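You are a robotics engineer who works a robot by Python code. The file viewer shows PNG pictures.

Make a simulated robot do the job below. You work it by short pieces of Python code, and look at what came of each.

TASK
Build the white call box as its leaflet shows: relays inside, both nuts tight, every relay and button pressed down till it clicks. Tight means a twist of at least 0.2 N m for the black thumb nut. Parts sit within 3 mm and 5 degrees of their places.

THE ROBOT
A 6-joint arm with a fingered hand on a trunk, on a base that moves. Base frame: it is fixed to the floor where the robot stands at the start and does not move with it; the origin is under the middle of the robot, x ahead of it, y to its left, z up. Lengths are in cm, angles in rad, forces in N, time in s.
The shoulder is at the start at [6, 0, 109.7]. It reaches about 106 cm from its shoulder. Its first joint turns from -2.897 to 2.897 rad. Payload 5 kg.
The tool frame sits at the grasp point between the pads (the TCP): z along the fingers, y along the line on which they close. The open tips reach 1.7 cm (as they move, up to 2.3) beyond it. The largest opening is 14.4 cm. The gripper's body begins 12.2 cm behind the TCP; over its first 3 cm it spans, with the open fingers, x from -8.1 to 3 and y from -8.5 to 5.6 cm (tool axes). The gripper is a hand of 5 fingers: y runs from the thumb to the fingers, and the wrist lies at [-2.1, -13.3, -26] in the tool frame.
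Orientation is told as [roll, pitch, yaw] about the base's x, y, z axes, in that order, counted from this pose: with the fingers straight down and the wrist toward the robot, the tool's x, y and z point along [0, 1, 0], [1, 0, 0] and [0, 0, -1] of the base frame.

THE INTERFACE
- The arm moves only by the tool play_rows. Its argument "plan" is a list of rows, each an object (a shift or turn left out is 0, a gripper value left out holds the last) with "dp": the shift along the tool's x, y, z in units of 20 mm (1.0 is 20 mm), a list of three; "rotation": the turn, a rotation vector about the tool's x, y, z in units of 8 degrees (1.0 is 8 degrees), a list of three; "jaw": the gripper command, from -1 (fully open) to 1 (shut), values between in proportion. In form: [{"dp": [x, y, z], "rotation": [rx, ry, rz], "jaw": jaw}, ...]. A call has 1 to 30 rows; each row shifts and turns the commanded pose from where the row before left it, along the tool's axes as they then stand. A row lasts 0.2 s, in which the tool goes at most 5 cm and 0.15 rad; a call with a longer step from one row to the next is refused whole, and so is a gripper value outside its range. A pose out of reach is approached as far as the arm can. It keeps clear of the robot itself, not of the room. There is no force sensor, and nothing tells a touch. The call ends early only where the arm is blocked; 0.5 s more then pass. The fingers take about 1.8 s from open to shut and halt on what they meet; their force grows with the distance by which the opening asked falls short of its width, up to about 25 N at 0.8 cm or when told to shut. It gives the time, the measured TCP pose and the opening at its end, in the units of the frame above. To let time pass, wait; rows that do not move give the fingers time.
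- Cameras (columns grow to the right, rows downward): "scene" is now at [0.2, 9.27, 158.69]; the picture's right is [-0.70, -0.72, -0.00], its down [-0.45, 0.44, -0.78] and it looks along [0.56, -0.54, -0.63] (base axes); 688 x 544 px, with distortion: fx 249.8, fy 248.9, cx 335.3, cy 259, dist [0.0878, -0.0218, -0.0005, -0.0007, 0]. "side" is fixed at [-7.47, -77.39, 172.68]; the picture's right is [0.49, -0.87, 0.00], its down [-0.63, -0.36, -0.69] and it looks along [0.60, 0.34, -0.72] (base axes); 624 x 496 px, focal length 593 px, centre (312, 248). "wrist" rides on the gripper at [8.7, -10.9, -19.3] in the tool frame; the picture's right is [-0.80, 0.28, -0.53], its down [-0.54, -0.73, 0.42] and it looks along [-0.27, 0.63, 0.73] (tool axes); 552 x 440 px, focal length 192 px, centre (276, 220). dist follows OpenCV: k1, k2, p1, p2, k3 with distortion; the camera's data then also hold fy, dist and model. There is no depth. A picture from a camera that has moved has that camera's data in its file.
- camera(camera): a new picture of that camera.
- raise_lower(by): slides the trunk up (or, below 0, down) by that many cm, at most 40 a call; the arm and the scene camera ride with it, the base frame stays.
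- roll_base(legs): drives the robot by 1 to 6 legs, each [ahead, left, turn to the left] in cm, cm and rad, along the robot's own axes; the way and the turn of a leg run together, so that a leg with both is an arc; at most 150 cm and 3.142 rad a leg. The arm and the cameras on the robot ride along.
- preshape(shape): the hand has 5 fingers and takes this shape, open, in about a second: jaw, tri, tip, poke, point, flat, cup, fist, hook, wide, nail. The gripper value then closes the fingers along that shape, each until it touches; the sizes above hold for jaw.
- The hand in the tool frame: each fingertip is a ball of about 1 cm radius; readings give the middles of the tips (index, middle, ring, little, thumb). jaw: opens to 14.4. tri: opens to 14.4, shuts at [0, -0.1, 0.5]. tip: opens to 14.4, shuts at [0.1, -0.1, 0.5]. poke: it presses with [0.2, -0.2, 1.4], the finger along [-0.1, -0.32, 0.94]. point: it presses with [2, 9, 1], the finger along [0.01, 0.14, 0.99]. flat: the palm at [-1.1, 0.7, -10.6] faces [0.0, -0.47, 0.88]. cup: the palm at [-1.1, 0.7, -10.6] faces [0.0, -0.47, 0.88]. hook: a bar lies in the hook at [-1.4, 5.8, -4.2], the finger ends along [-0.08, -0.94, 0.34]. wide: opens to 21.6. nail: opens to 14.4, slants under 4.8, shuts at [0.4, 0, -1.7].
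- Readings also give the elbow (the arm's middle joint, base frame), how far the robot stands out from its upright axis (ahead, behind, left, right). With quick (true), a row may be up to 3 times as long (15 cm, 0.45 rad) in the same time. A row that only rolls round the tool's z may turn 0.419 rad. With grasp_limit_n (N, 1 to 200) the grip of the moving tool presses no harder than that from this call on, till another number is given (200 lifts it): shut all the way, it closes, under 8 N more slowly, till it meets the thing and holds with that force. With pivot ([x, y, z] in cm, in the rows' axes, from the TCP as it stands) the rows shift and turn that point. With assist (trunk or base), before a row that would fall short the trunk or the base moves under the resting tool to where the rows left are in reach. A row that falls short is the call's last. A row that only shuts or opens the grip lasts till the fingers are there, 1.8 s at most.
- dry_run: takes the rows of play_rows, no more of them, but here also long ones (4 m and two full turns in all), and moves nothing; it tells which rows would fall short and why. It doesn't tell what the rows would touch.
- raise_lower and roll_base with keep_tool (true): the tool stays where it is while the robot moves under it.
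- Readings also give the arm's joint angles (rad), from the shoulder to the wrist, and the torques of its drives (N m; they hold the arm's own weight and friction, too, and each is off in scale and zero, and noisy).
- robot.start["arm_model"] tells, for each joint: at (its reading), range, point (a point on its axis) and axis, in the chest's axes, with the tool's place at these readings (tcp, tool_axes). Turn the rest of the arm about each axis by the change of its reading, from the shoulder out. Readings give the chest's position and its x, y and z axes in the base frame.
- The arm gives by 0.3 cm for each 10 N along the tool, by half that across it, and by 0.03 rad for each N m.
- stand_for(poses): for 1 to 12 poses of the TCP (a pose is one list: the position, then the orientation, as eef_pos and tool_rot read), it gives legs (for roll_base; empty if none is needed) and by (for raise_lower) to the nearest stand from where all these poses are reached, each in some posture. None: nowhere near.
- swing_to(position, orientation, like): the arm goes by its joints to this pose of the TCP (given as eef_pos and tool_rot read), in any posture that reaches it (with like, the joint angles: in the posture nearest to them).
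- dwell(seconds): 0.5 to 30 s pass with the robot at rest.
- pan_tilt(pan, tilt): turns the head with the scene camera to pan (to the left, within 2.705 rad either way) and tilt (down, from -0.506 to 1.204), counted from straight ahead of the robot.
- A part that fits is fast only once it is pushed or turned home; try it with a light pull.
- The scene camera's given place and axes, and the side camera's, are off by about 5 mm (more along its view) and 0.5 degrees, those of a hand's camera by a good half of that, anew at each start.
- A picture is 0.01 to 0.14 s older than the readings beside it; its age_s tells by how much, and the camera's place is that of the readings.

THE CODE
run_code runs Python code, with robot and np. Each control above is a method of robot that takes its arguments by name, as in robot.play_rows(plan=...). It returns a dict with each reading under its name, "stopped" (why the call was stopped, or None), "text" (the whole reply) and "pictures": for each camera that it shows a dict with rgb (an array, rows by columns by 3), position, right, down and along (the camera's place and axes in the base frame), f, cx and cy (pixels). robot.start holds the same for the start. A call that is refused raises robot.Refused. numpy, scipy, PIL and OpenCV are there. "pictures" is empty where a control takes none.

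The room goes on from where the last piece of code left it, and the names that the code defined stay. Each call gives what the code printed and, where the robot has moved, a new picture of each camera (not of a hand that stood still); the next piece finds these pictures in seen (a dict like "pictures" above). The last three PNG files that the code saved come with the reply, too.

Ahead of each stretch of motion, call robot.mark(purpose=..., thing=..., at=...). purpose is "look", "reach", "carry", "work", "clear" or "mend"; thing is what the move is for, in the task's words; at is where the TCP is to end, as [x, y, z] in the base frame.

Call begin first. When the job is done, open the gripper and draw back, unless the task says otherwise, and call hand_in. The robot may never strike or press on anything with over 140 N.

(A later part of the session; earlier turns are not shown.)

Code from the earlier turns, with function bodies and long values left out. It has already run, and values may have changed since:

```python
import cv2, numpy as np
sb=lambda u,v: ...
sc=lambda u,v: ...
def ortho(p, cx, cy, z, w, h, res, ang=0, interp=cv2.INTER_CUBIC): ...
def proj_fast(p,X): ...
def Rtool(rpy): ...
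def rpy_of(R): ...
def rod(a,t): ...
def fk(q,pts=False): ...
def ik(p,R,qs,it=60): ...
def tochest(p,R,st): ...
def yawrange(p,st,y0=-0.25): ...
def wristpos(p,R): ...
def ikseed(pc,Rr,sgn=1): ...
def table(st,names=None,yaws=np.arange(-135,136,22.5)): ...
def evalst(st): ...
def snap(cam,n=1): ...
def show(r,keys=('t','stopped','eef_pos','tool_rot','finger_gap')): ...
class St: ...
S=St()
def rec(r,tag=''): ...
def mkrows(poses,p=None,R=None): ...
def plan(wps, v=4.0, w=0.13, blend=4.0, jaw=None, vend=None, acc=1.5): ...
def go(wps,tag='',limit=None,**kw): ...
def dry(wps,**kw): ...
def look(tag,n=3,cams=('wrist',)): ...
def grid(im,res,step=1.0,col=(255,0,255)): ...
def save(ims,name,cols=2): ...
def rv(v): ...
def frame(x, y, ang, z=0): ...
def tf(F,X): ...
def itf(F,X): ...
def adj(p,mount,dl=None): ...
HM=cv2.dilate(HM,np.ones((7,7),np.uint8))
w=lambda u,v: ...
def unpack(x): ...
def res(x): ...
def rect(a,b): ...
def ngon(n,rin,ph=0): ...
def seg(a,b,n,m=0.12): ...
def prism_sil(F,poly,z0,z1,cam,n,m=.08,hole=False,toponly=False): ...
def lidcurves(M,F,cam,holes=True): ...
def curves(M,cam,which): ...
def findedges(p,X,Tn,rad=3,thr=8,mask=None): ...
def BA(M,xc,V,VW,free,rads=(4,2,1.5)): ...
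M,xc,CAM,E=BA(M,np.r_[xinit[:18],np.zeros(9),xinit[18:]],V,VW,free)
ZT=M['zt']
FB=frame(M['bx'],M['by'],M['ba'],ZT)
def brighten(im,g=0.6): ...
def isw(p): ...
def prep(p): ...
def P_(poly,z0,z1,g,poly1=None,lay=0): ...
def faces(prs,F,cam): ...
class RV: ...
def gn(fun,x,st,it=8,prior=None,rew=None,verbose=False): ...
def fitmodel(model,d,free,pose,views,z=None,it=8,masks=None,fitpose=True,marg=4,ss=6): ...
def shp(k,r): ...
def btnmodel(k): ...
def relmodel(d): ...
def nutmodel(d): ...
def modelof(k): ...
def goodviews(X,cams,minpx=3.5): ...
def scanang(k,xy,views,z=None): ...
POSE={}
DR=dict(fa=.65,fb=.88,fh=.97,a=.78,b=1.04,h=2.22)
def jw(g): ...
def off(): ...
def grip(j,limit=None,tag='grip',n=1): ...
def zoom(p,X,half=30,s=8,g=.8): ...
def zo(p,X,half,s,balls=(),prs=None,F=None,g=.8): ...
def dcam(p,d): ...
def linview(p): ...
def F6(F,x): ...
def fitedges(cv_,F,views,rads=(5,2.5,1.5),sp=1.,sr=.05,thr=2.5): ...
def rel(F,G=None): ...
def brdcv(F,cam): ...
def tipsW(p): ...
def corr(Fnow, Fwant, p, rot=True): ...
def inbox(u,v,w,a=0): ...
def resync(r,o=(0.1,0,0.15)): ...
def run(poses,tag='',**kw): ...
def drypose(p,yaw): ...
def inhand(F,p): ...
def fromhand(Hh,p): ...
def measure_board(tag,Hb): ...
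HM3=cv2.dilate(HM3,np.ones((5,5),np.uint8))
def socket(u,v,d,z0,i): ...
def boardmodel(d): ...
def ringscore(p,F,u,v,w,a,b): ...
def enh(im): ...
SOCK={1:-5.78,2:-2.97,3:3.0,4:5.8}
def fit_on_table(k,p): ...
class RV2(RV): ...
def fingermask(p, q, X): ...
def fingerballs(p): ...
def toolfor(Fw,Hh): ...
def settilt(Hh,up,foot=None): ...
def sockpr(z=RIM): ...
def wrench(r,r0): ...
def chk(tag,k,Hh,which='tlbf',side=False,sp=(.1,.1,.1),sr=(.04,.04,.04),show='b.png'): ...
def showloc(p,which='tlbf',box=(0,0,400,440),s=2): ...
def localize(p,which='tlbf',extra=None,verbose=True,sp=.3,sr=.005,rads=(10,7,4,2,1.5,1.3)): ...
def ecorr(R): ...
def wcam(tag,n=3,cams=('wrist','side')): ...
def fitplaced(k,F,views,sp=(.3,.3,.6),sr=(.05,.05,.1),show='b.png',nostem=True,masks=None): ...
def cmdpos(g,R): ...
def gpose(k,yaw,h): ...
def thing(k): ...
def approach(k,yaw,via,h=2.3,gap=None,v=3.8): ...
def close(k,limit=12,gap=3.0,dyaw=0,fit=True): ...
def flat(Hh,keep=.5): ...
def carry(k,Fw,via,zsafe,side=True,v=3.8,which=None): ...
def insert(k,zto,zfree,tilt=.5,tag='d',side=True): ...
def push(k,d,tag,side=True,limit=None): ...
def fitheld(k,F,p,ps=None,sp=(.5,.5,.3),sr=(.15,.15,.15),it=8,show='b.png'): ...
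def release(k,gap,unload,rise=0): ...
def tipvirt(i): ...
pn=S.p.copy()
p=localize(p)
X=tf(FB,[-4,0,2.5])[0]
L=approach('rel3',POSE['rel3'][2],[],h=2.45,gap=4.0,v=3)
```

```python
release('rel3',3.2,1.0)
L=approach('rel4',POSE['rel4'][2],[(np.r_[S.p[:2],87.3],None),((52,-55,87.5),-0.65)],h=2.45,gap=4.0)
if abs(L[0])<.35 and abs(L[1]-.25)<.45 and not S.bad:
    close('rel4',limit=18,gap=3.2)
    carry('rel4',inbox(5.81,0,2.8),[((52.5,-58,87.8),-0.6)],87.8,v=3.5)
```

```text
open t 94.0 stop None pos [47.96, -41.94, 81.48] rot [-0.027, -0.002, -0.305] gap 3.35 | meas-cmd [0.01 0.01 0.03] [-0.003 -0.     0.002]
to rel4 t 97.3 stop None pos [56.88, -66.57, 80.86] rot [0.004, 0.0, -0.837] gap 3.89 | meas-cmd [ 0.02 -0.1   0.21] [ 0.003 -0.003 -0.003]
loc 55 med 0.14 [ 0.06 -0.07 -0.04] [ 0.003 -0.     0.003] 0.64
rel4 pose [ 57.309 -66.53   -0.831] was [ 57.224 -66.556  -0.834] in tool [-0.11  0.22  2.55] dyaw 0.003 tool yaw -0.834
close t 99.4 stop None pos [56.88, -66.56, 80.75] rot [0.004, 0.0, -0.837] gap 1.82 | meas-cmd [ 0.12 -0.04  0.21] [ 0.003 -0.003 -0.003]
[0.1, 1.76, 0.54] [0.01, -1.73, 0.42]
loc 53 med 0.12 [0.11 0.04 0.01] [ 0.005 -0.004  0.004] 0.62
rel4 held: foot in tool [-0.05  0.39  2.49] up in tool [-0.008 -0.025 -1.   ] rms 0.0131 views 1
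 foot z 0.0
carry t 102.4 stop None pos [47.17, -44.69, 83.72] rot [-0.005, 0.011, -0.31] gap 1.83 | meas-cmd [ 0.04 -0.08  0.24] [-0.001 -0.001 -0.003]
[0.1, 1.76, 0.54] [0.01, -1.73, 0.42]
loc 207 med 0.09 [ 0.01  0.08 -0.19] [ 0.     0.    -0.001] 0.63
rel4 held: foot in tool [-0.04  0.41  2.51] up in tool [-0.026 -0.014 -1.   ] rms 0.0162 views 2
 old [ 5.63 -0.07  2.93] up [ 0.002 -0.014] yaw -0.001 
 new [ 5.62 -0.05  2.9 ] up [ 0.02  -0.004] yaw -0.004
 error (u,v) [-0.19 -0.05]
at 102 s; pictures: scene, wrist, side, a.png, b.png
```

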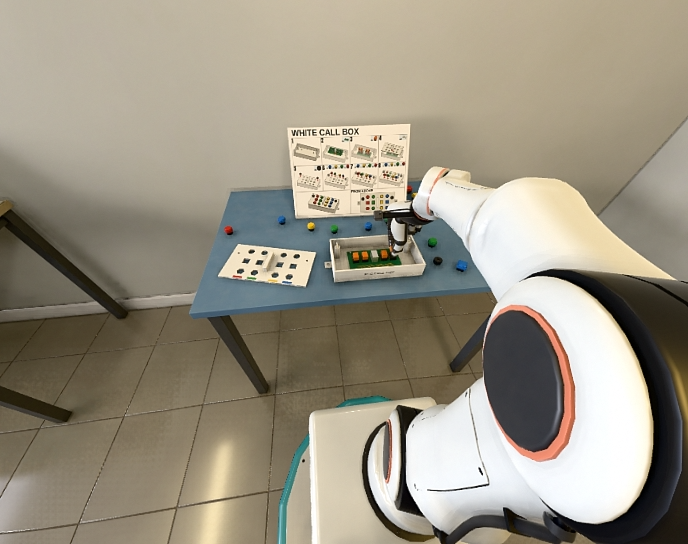

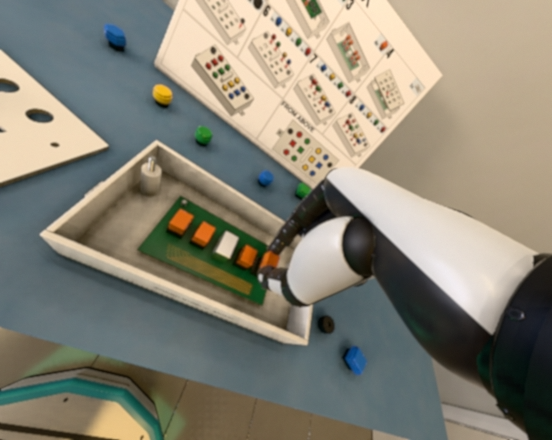

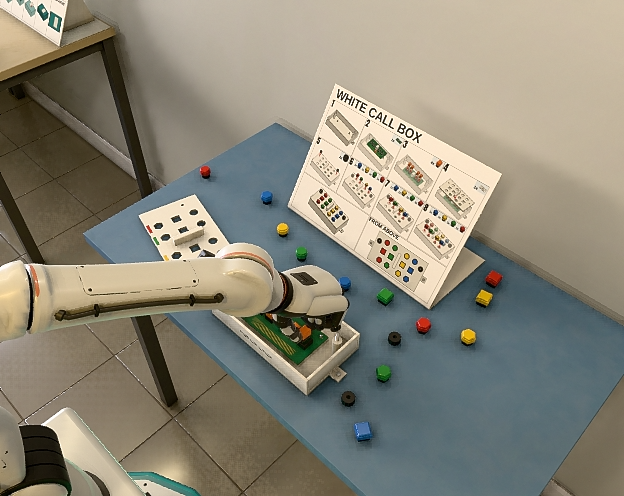

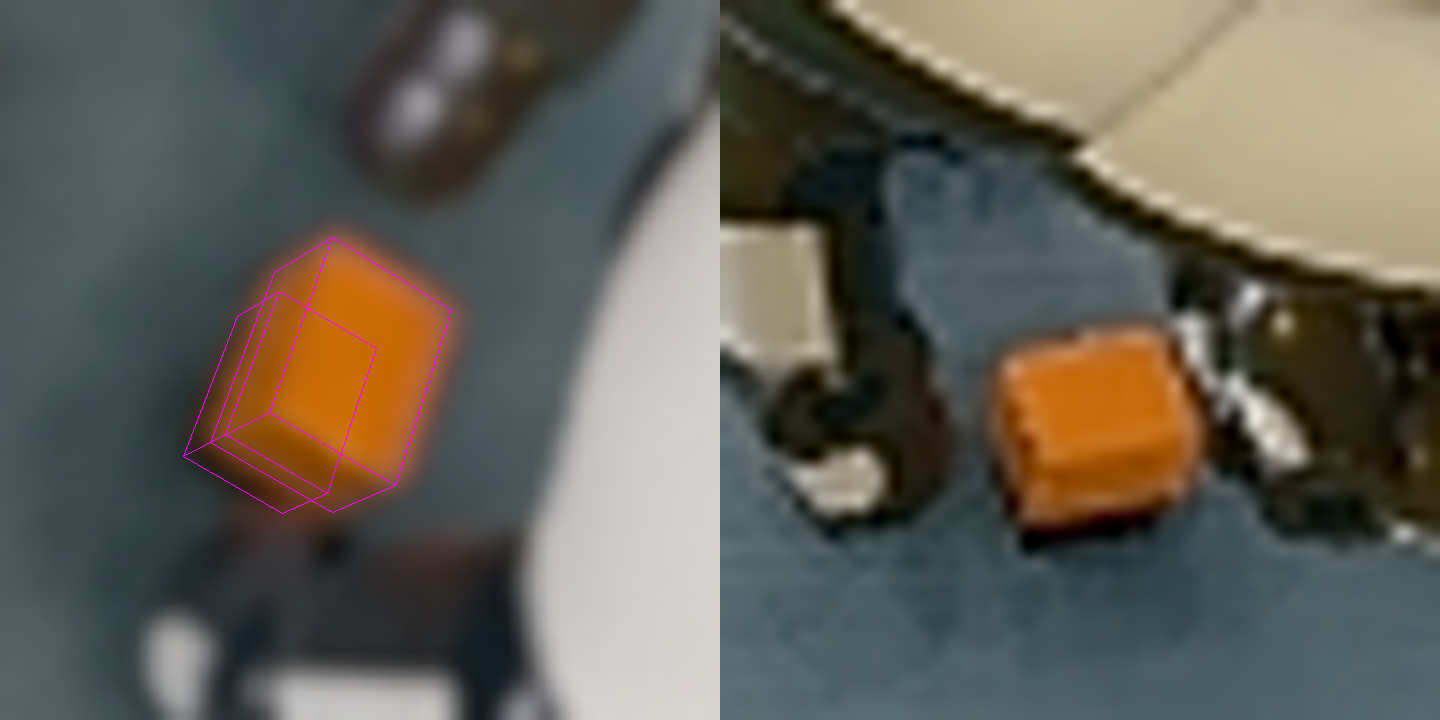

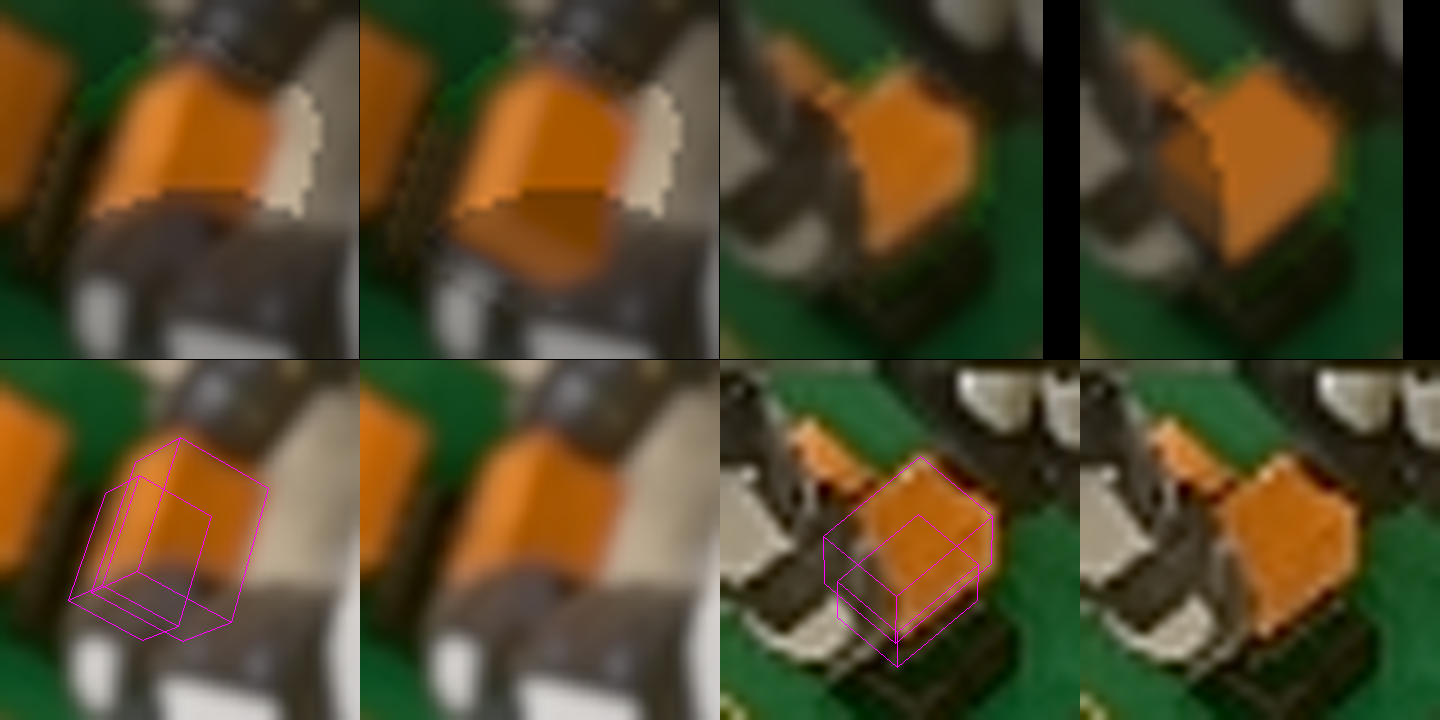

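```python
insert('rel4',1.65,2.4)
if itf(FB,S.F[1])[0][2]<2.0: push('rel4',1.8,'e',limit=22)
```

```text
insert t 103.6 stop None pos [47.11, -44.77, 82.63] rot [-0.016, 0.011, -0.299] gap 1.85 | meas-cmd [-0.02  0.01  0.4 ] [-0.003 -0.002  0.004]
F [-1.7  0.1  3.1] [0.1, 1.76, 0.54]
loc 206 med 0.10 [ 0.    0.06 -0.06] [-0.001 -0.     0.002] 0.62
rel4 held: foot in tool [-0.03  0.4   2.48] up in tool [-0.037 -0.018 -0.999] rms 0.0156 views 2
 old [5.84 0.07 1.92] up [ 0.01  -0.005] yaw 0.005 
 new [5.82 0.06 1.95] up [ 0.021 -0.01 ] yaw -0.010
push t 105.5 stop None pos [47.17, -44.77, 81.76] rot [-0.014, 0.002, -0.301] gap 1.81 | meas-cmd [0.04 0.01 1.33] [-0.003 -0.012  0.002]
F [-2.3  2.5 18.2] [0.1, 1.76, 0.54] [0.01, -1.73, 0.42]
loc 200 med 0.10 [-0.   -0.09 -0.05] [-0.001 -0.001 -0.001] 0.62
rel4 held: foot in tool [0.06 0.42 2.45] up in tool [-0.077 -0.005 -0.997] rms 0.0177 views 2
 old [5.83 0.06 1.03] up [ 0.008 -0.014] yaw 0.004 
 new [5.73 0.08 1.09] up [ 0.06  -0.007] yaw -0.014
at 106 s; pictures: scene, wrist, side, b.png
```

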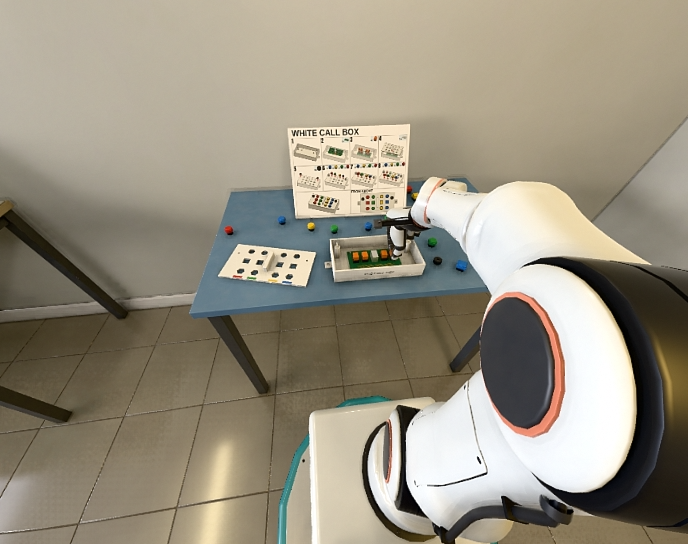

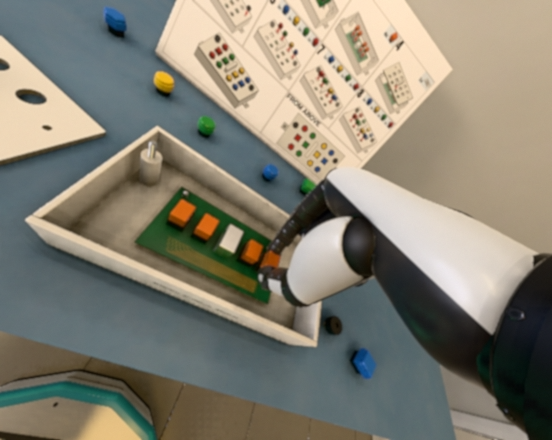

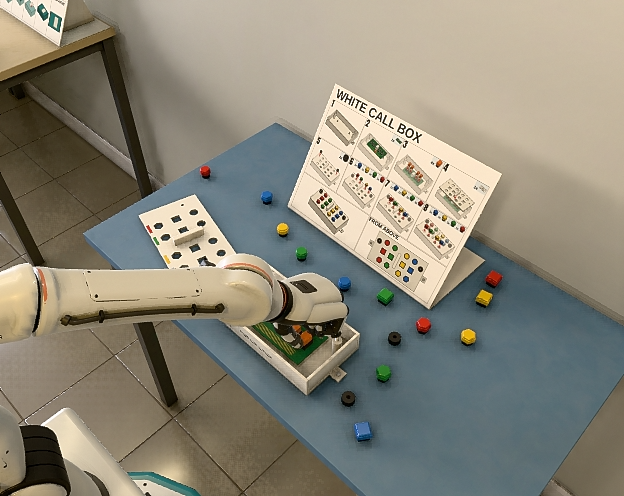

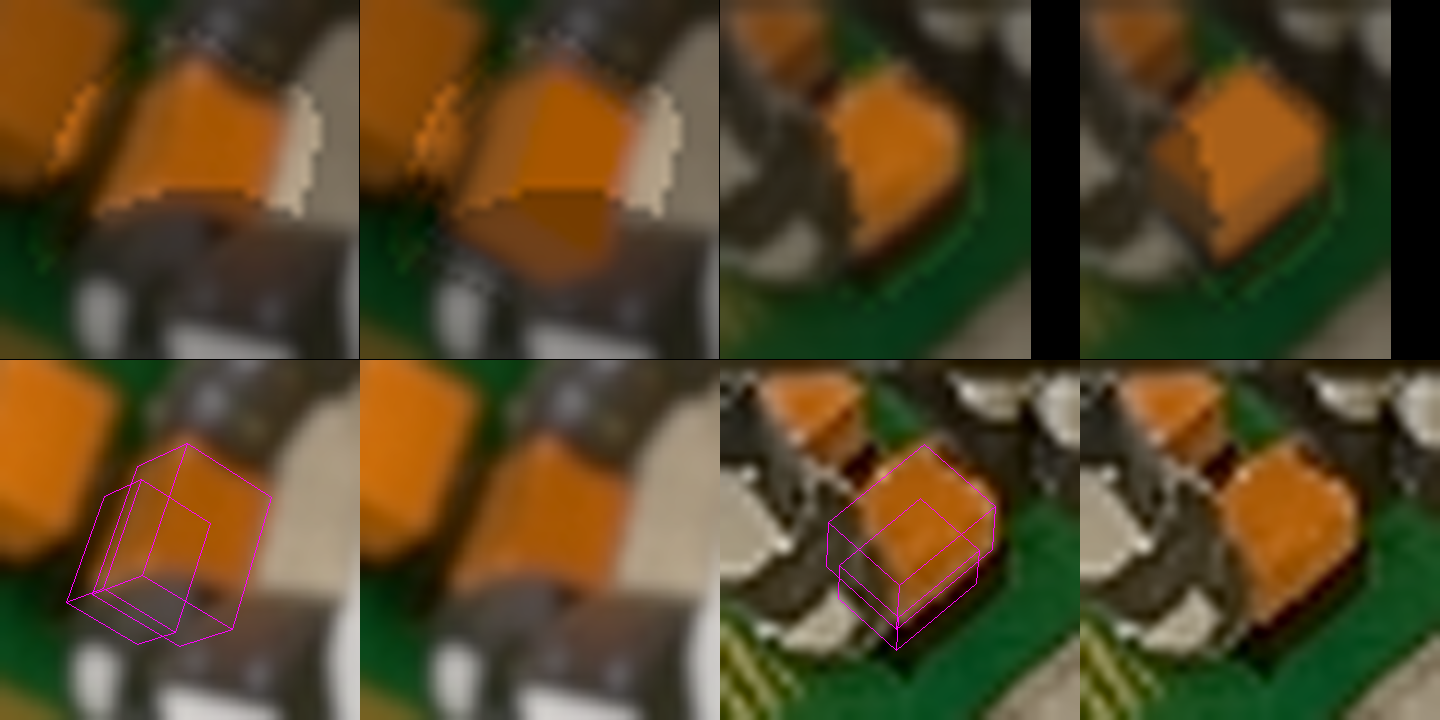

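```python
release('rel4',3.2,1.05)
robot.mark(purpose='reach',thing='lid',at=[56,-33,88])
go([(np.r_[S.p[:2],87.3],None),((56,-34,88),-0.35)],v=3.5,w=.145,tag='up',jaw=jw(6),blend=2.5)
p=wcam('k1',4);p['mask']=HM;p=localize(p);CAM['k1']=p
def relgroup(d):
    o=[P_(rect(DR['a'],DR['b'])+[d['u%d'%i],d['v']],d['z%d'%i]+DR['fh'],d['z%d'%i]+DR['h'],'cap',lay=1) for i in range(4)]
    for i in range(4): o[i]['id']=i
    return o+[P_(rect(.85,1.5),.9,3.25,'blk',lay=1)]
d=dict(v=0,u0=-5.78,u1=-2.97,u2=3.,u3=5.8,z0=1.13,z1=1.13,z2=1.13,z3=1.13);ks=list(d)
rs=[RV2(q,relgroup(d),FB,marg=3 if isw(q) else 2) for q in(p,CAM['k1_s'])]
x=np.array([d[k] for k in ks])
for j in range(2):
    pr=relgroup(dict(zip(ks,x)))
    for r_ in rs: r_.setbg(pr,FB,2);r_.rew(pr,FB,.1)
    x,sd,rms=gn(lambda x:np.concatenate([r_.res(relgroup(dict(zip(ks,x))),FB) for r_ in rs]),x,[.04]*9,4)
print(dict(zip(ks,x.round(2))))
save([r_.pic(relgroup(dict(zip(ks,x))),FB,size=600) for r_ in rs],'a.png',1)
stud=[P_(ngon(12,.9)+[u,3.1],.3,4.45,'p') for u in(-11.1,11.1)]+[P_(ngon(8,.25)+[u,3.1],4.45,5.9,'s',lay=1) for u in(-11.1,11.1)]
ims=[]
for c in('S0','w1','w2','b3','r2g','pk2'):
    for u in(-11.1,11.1): ims.append(zo(CAM[c],tf(FB,[u,3.1,5]),16 if isw(CAM[c]) else 10,10 if isw(CAM[c]) else 16,(),stud,FB,g=1.3))
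save(ims,'b.png',4)
```

```text
open t 107.9 stop None pos [47.08, -44.86, 81.7] rot [-0.017, 0.011, -0.3] gap 3.46 | meas-cmd [-0.05 -0.08  0.22] [-0.004 -0.002  0.003]
up t 110.0 stop None pos [56.03, -34.01, 88.09] rot [-0.005, -0.002, -0.352] gap 6.05 | meas-cmd [ 0.03 -0.01  0.09] [-0.005 -0.    -0.002]
loc 290 med 0.10 [-0.02 -0.02 -0.05] [0.001 0.001 0.001] 0.63
{'v': np.float64(-0.01), 'u0': np.float64(-5.81), 'u1': np.float64(-3.0), 'u2': np.float64(3.02), 'u3': np.float64(5.83), 'z0': np.float64(1.18), 'z1': np.float64(1.17), 'z2': np.float64(1.21), 'z3': np.float64(1.2)}
at 110 s; pictures: scene, wrist, side, a.png, b.png
```

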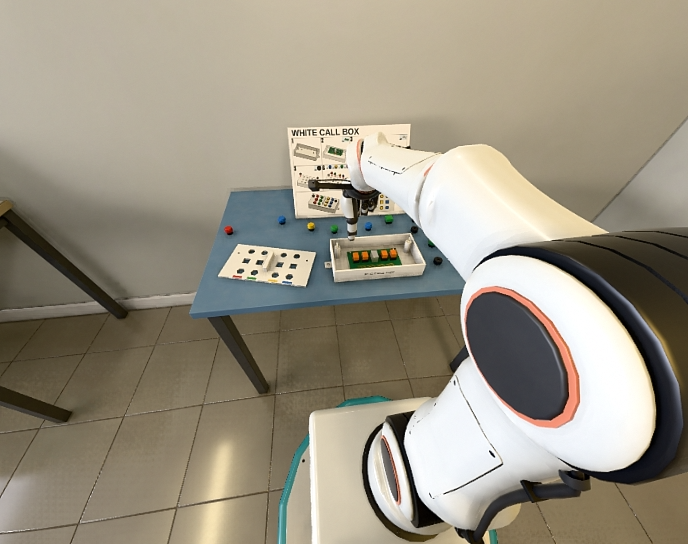

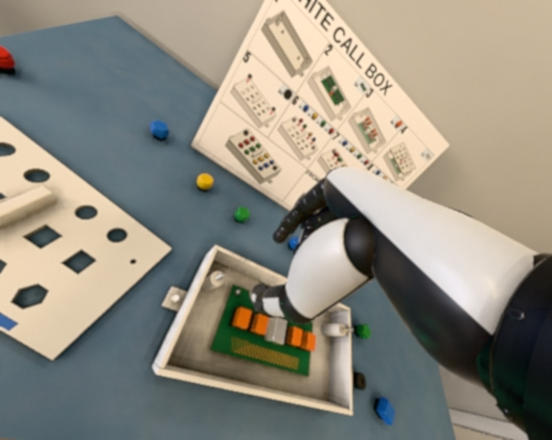

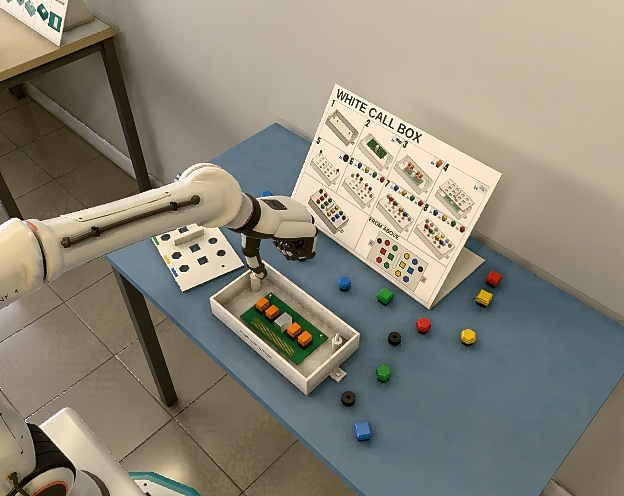

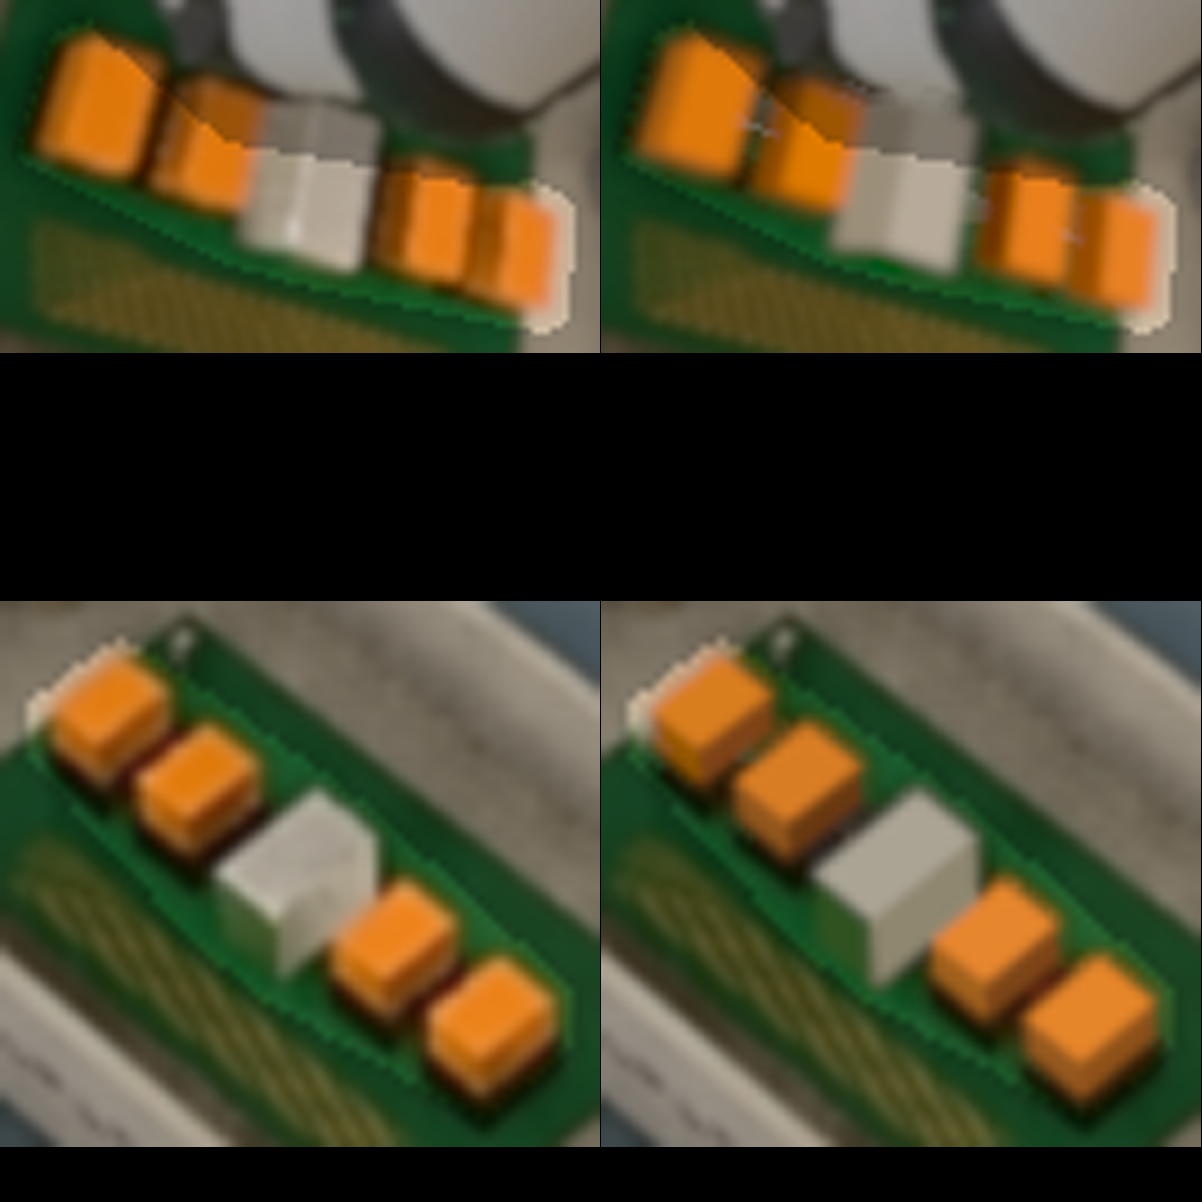

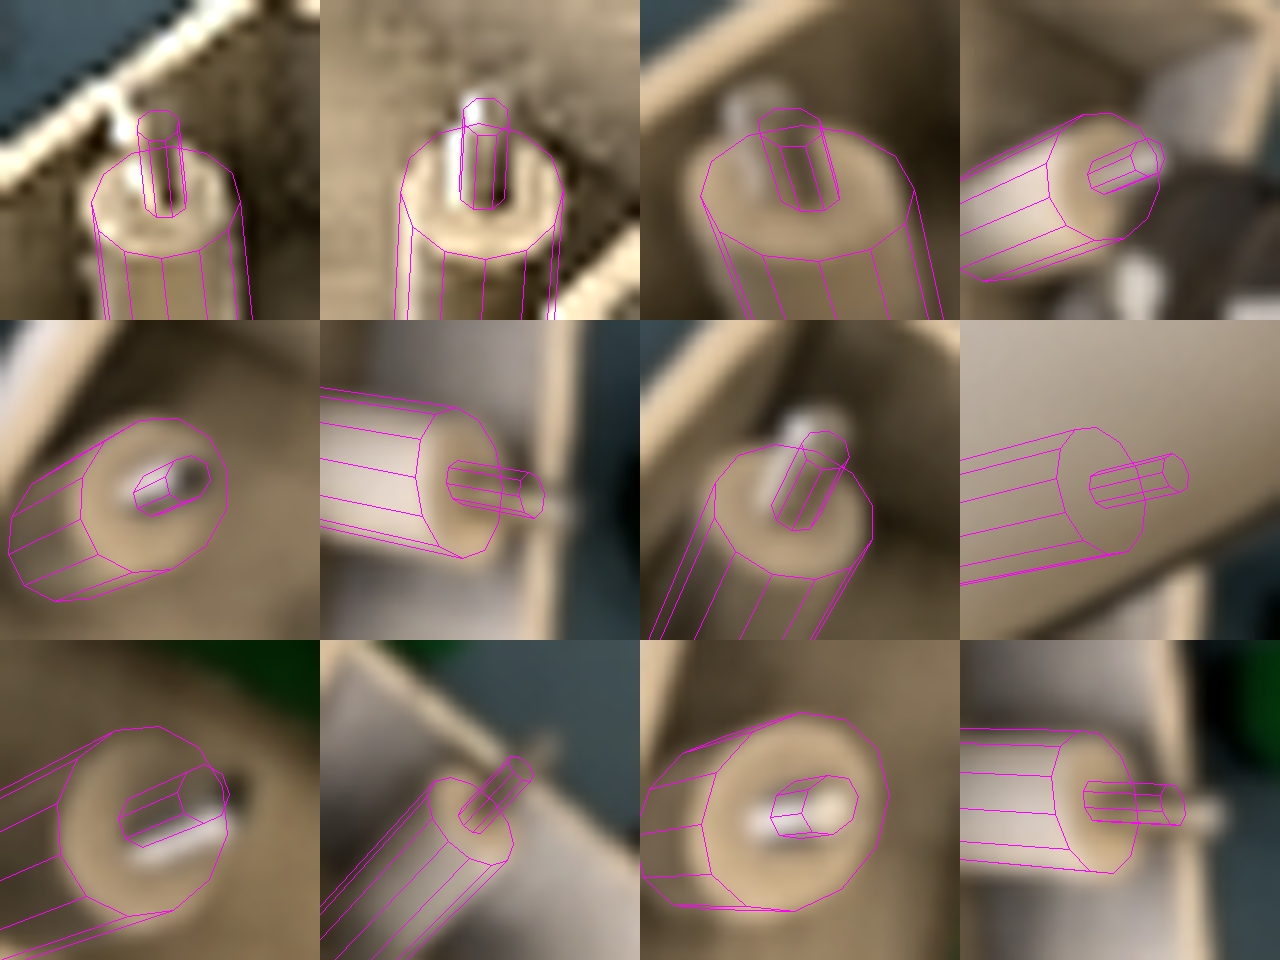

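```python
FL=frame(M['lx'],M['ly'],M['la'],ZT)
def blob(p,F,u,v,w,half=.8,res=40):
    c=tf(F,[u,v,w])[0];ang=np.arctan2(F[0][1,1],F[0][0,1]);im=(ortho(p,c[0],c[1],c[2],2*half,2*half,res,ang).astype(float)/255)**2.2;g=im.sum(2)
    bgv=np.median(np.r_[g[0],g[-1],g[:,0],g[:,-1]]);d=np.clip(1-g/bgv,0,1);d=np.where(d>.15,d,0);yy,xx=np.mgrid[0:g.shape[0],0:g.shape[1]]
    return np.array([u+((d*xx).sum()/d.sum()-(g.shape[1]-1)/2)/res,v-((d*yy).sum()/d.sum()-(g.shape[0]-1)/2)/res,2*np.sqrt(d.sum()/np.pi)/res]).round(2)
for c,us in(('w3',(-11.2,11.2)),('S0',(-11.2,11.2)),('w2',(11.2,)),('r2c',(-11.2,)),('r2g',(11.2,)),('k1',(11.2,)),('pk2',(11.2,))): print(c,[blob(CAM[c],FL,u,3,.15) for u in us])
ims=[]
for z in(2.2,2.8):
    for c in('w3','r2c','S0','w2','b9'): ims.append(grid(ortho(CAM[c],M['lx'],M['ly'],ZT+z,6,10,50,M['la']),50))
save(ims,'a.png',5)
stud=[P_(ngon(12,.9)+[u,3.0],.3,4.45,'p') for u in(-11.2,11.2)]+[P_(ngon(8,.28)+[u,3.0],4.45,6.4,'s',lay=1) for u in(-11.2,11.2)]
ims=[]
for c in('S0','w1','w2','k1','r2g','pk2'):
    for u in(-11.2,11.2): ims.append(zo(CAM[c],tf(FB,[u,3.,5.4]),16 if isw(CAM[c]) else 10,10 if isw(CAM[c]) else 16,(),stud,FB,g=1.0))
save(ims,'b.png',4)
```

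```text
w3 [array([-11.24,   3.02,   0.63]), array([11.26,  2.98,  0.63])]
S0 [array([-11.35,   3.04,   0.72]), array([11.11,  3.08,  0.67])]
w2 [array([11.22,  3.02,  0.64])]
r2c [array([-11.23,   3.02,   0.64])]
r2g [array([11.18,  2.94,  0.67])]
k1 [array([11.21,  3.03,  0.62])]
pk2 [array([11.21,  2.99,  0.66])]
at 110 s; pictures: a.png, b.png
```

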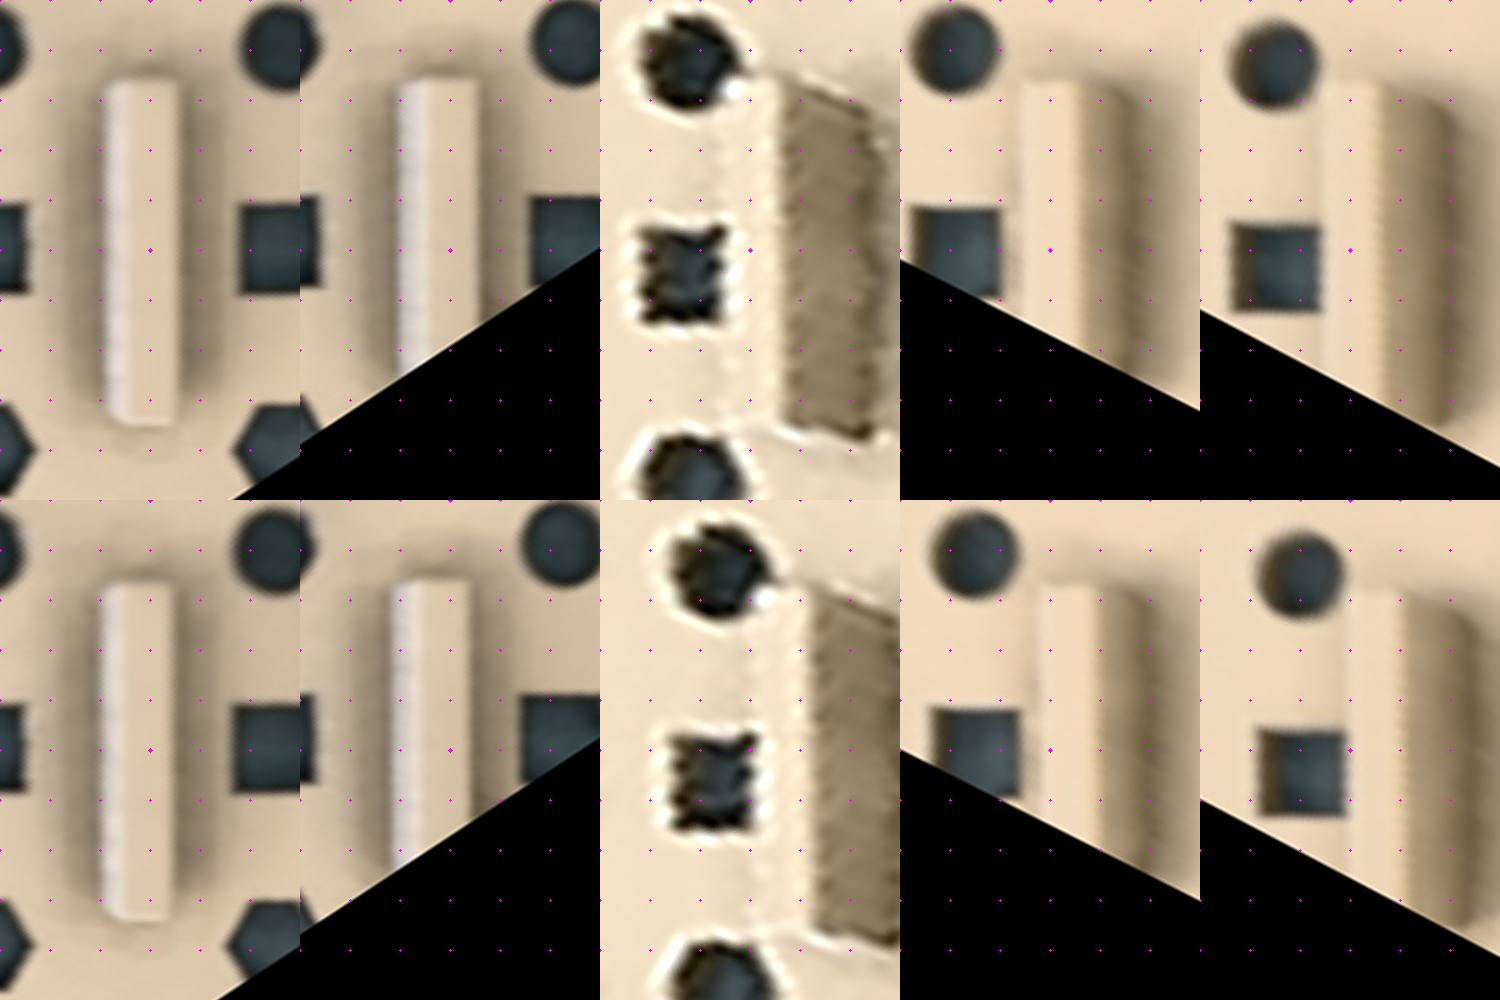

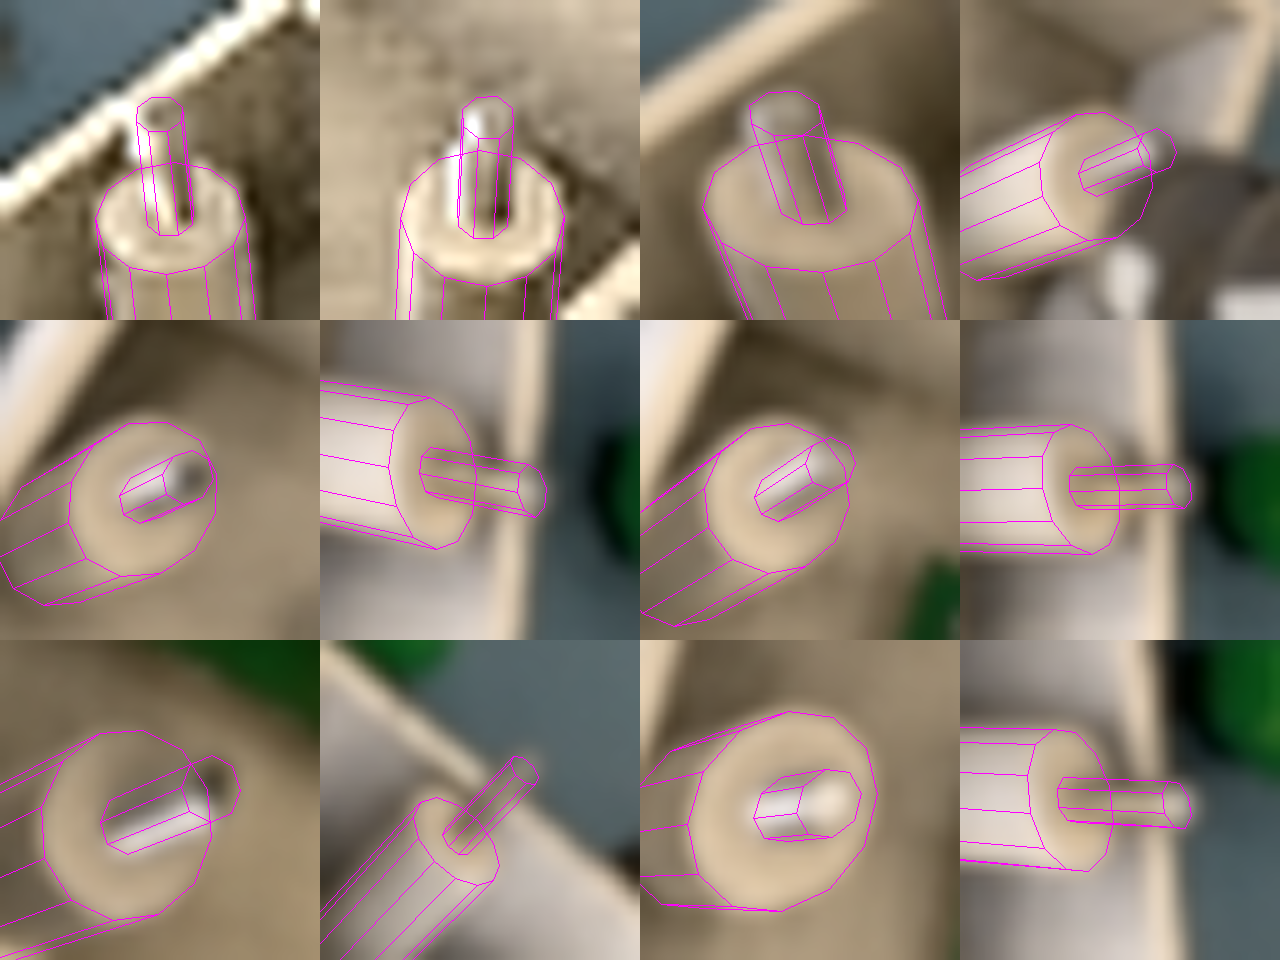

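```python
Rg=Rtool([0,0,M['la']]);g=np.r_[M['lx'],M['ly'],ZT+2.5]-Rg[:,:2]@[-.03,.3];c=cmdpos(g,Rg)
robot.mark(purpose='reach',thing='lid',at=list(map(float,g)))
go([(c+[0,-2,6],Rg),(c+[0,0,3],Rg),(c,Rg)],v=3.5,tag='to lid',jaw=jw(9),blend=3);print(S.r['fingertips'])
p=wcam('l0');HML=HM.copy();cv2.fillPoly(HML,[np.int32([(262,215),(320,175),(330,300),(300,335),(238,325),(238,285),(285,280),(290,245)])],1);p['mask']=HML;p=localize(p);CAM['l0']=p
t,R=p['tcp'];print('lid centre in tool',R.T@(FL[1]-t),rpy_of(R))
fin=[P_(rect(.6,3.5),.3,2.2,'f')]
save([zo(p,t,60,6,(),fin,FL),zo(CAM['l0_s'],t,40,9,(),fin,FL)],'a.png')
```

```text
to lid t 113.4 stop None pos [59.18, -8.19, 80.79] rot [0.001, 0.001, -0.517] gap 8.75 | meas-cmd [ 0.04 -0.    0.09] [0.001 0.    0.001]
[[-0.03, 5.47, 0.53], [-1.17, -0.57, -6.67], [-3.49, -1.02, -7.77], [-5.09, -1.16, -8.82], [0.05, -5.53, 0.36]]
loc 202 med 0.10 [ 0.11  0.   -0.24] [-0.    -0.    -0.002] 0.69
lid centre in tool [-0.228  0.378  2.539] [ 0.    0.   -0.52]
at 113 s; pictures: scene, wrist, side, a.png
```

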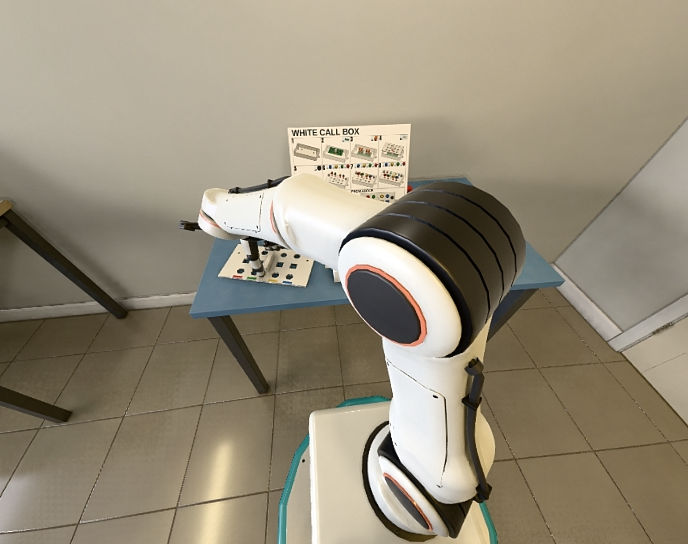

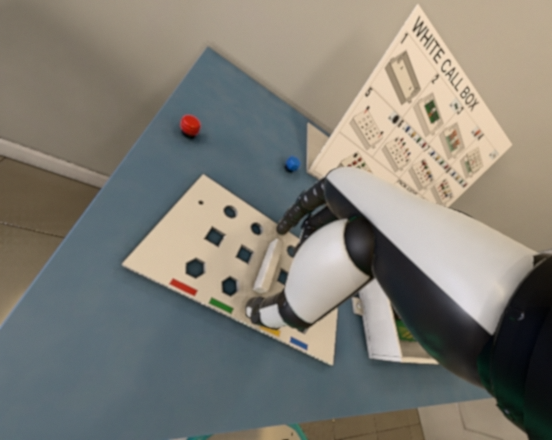

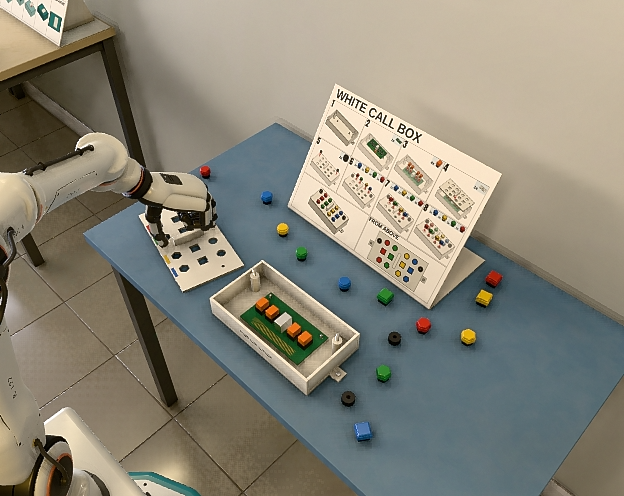

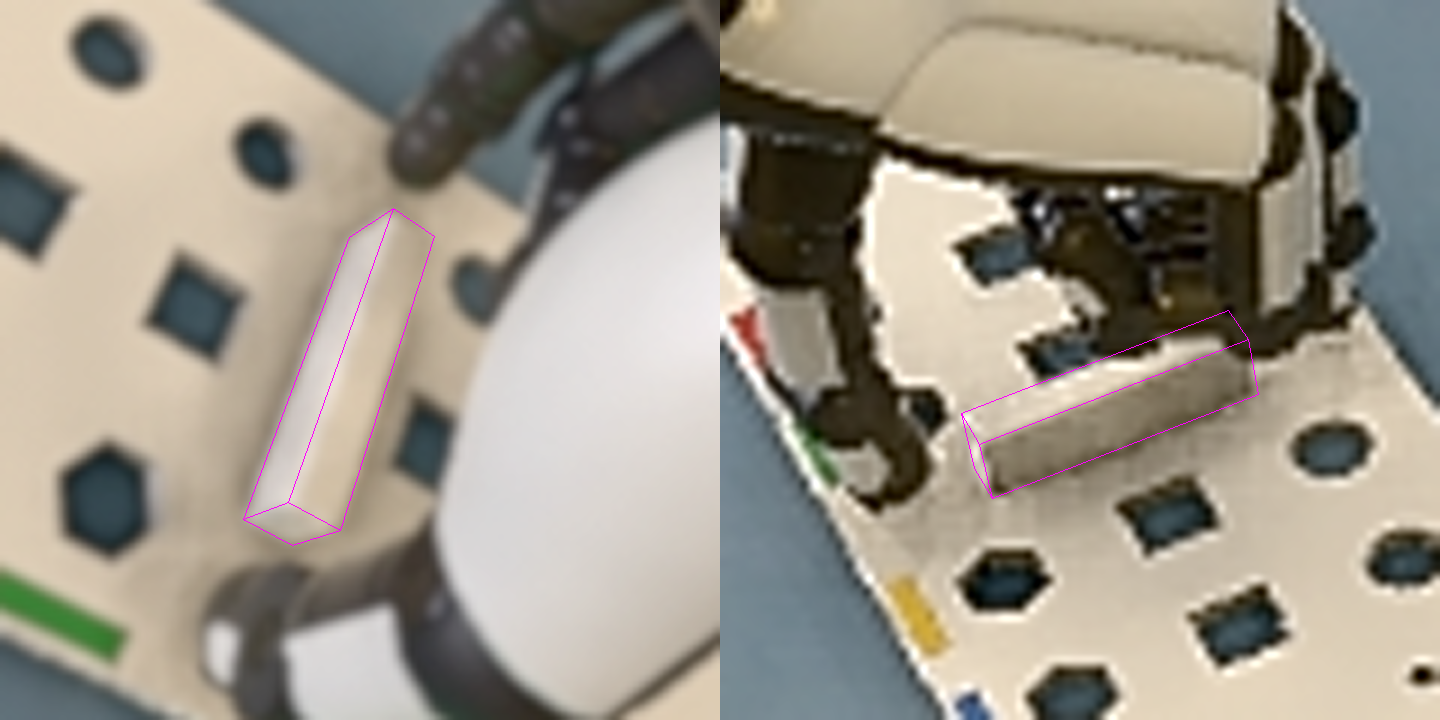

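```python
d=R@np.array([-.15,.05,0.03])
run([(S.p+d,S.R,jw(8.1)),(S.p+d,S.R,1)],'close',grasp_limit_n=20);print(S.r['fingertips'])
robot.mark(purpose='carry',thing='lid',at=[48.7,-39.1,88])
go([(S.p+[0,0,7.4],None)],v=1.8,acc=.8,tag='lift');print(S.r['fingertips'])
WHICH='tbf'
HML=HM.copy();cv2.fillPoly(HML,[np.int32([(266,225),(320,175),(330,300),(300,332),(243,318),(243,280),(262,255)])],1)
def lidcv(F,cam): return lidcurves(M,F,cam)
def lidmask(p,F):
    m=np.zeros(p['rgb'].shape[:2],np.uint8);cv2.fillPoly(m,[proj_fast(p,tf(F,np.c_[rect(13.6,7.4),np.zeros(4)])).round().astype(np.int32)],1);return m
def measure_lid(tag,Hl,rads=(6,3,1.5)):
    p=wcam(tag);p['mask']=HML|lidmask(p,fromhand(Hl,p));p=localize(p,'tbf');p['mask']=HML;CAM[tag]=p;ps=CAM[tag+'_s']
    F=fitedges(lidcv,fromhand(Hl,p),[p],rads=rads,thr=12);print('wrist only',rel(F))
    F=fitedges(lidcv,F,[p,ps],rads=(2,1.3),thr=12);print('both',rel(F),'in hand',inhand(F,p)[1])
    pr=[P_(rect(13.2,7),0,.25,'l')]+[P_(ngon(8,.36)+[u,3],.25,.25,'h') for u in(-11.2,11.2)]
    save([zo(p,F[1],120,3,(),pr,F),zo(ps,F[1],90,4,(),pr,F)],'a.png');return p,F
Hl=(R.T@FL[0],np.array([-.08,.33,2.51]))
p,Fl=measure_lid('l1',Hl);print(Fl[0][:,2])
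```

```text
close t 115.3 stop None pos [59.12, -8.26, 80.86] rot [0.001, 0.001, -0.517] gap 5.73 | meas-cmd [0.01 0.08 0.19] [0.001 0.    0.001]
[[0.0, 3.77, 0.51], [-1.22, -0.64, -7.62], [-3.54, -0.98, -8.53], [-4.99, -0.95, -9.51], [0.01, -4.15, 0.41]]
lift t 117.0 stop None pos [59.12, -8.32, 88.18] rot [0.001, -0.001, -0.517] gap 5.55 | meas-cmd [0.01 0.02 0.11] [ 0.    -0.001  0.001]
[[0.01, 3.84, 0.61], [-1.22, -0.32, -8.3], [-3.53, -0.63, -9.35], [-5.15, -0.73, -9.98], [0.01, -3.97, 0.31]]
loc 114 med 0.10 [ 0.03 -0.1  -0.06] [ 0.001 -0.001 -0.001] 0.58
fit [(118, 0.12)] sd [0.011 0.01  0.022 0.004 0.003 0.001]
wrist only (array([-32.549,   2.107,   7.505]), array([ 0.01 ,  0.002, -0.274]))
fit [(117, 0.14), (147, 0.24)] sd [0.008 0.008 0.018 0.003 0.002 0.001]
both (array([-32.55 ,   2.115,   7.499]), array([ 0.012,  0.   , -0.274])) in hand [-0.077  0.203  2.498]
[-0.011  0.005  1.   ]
at 117 s; pictures: scene, wrist, side, a.png
```

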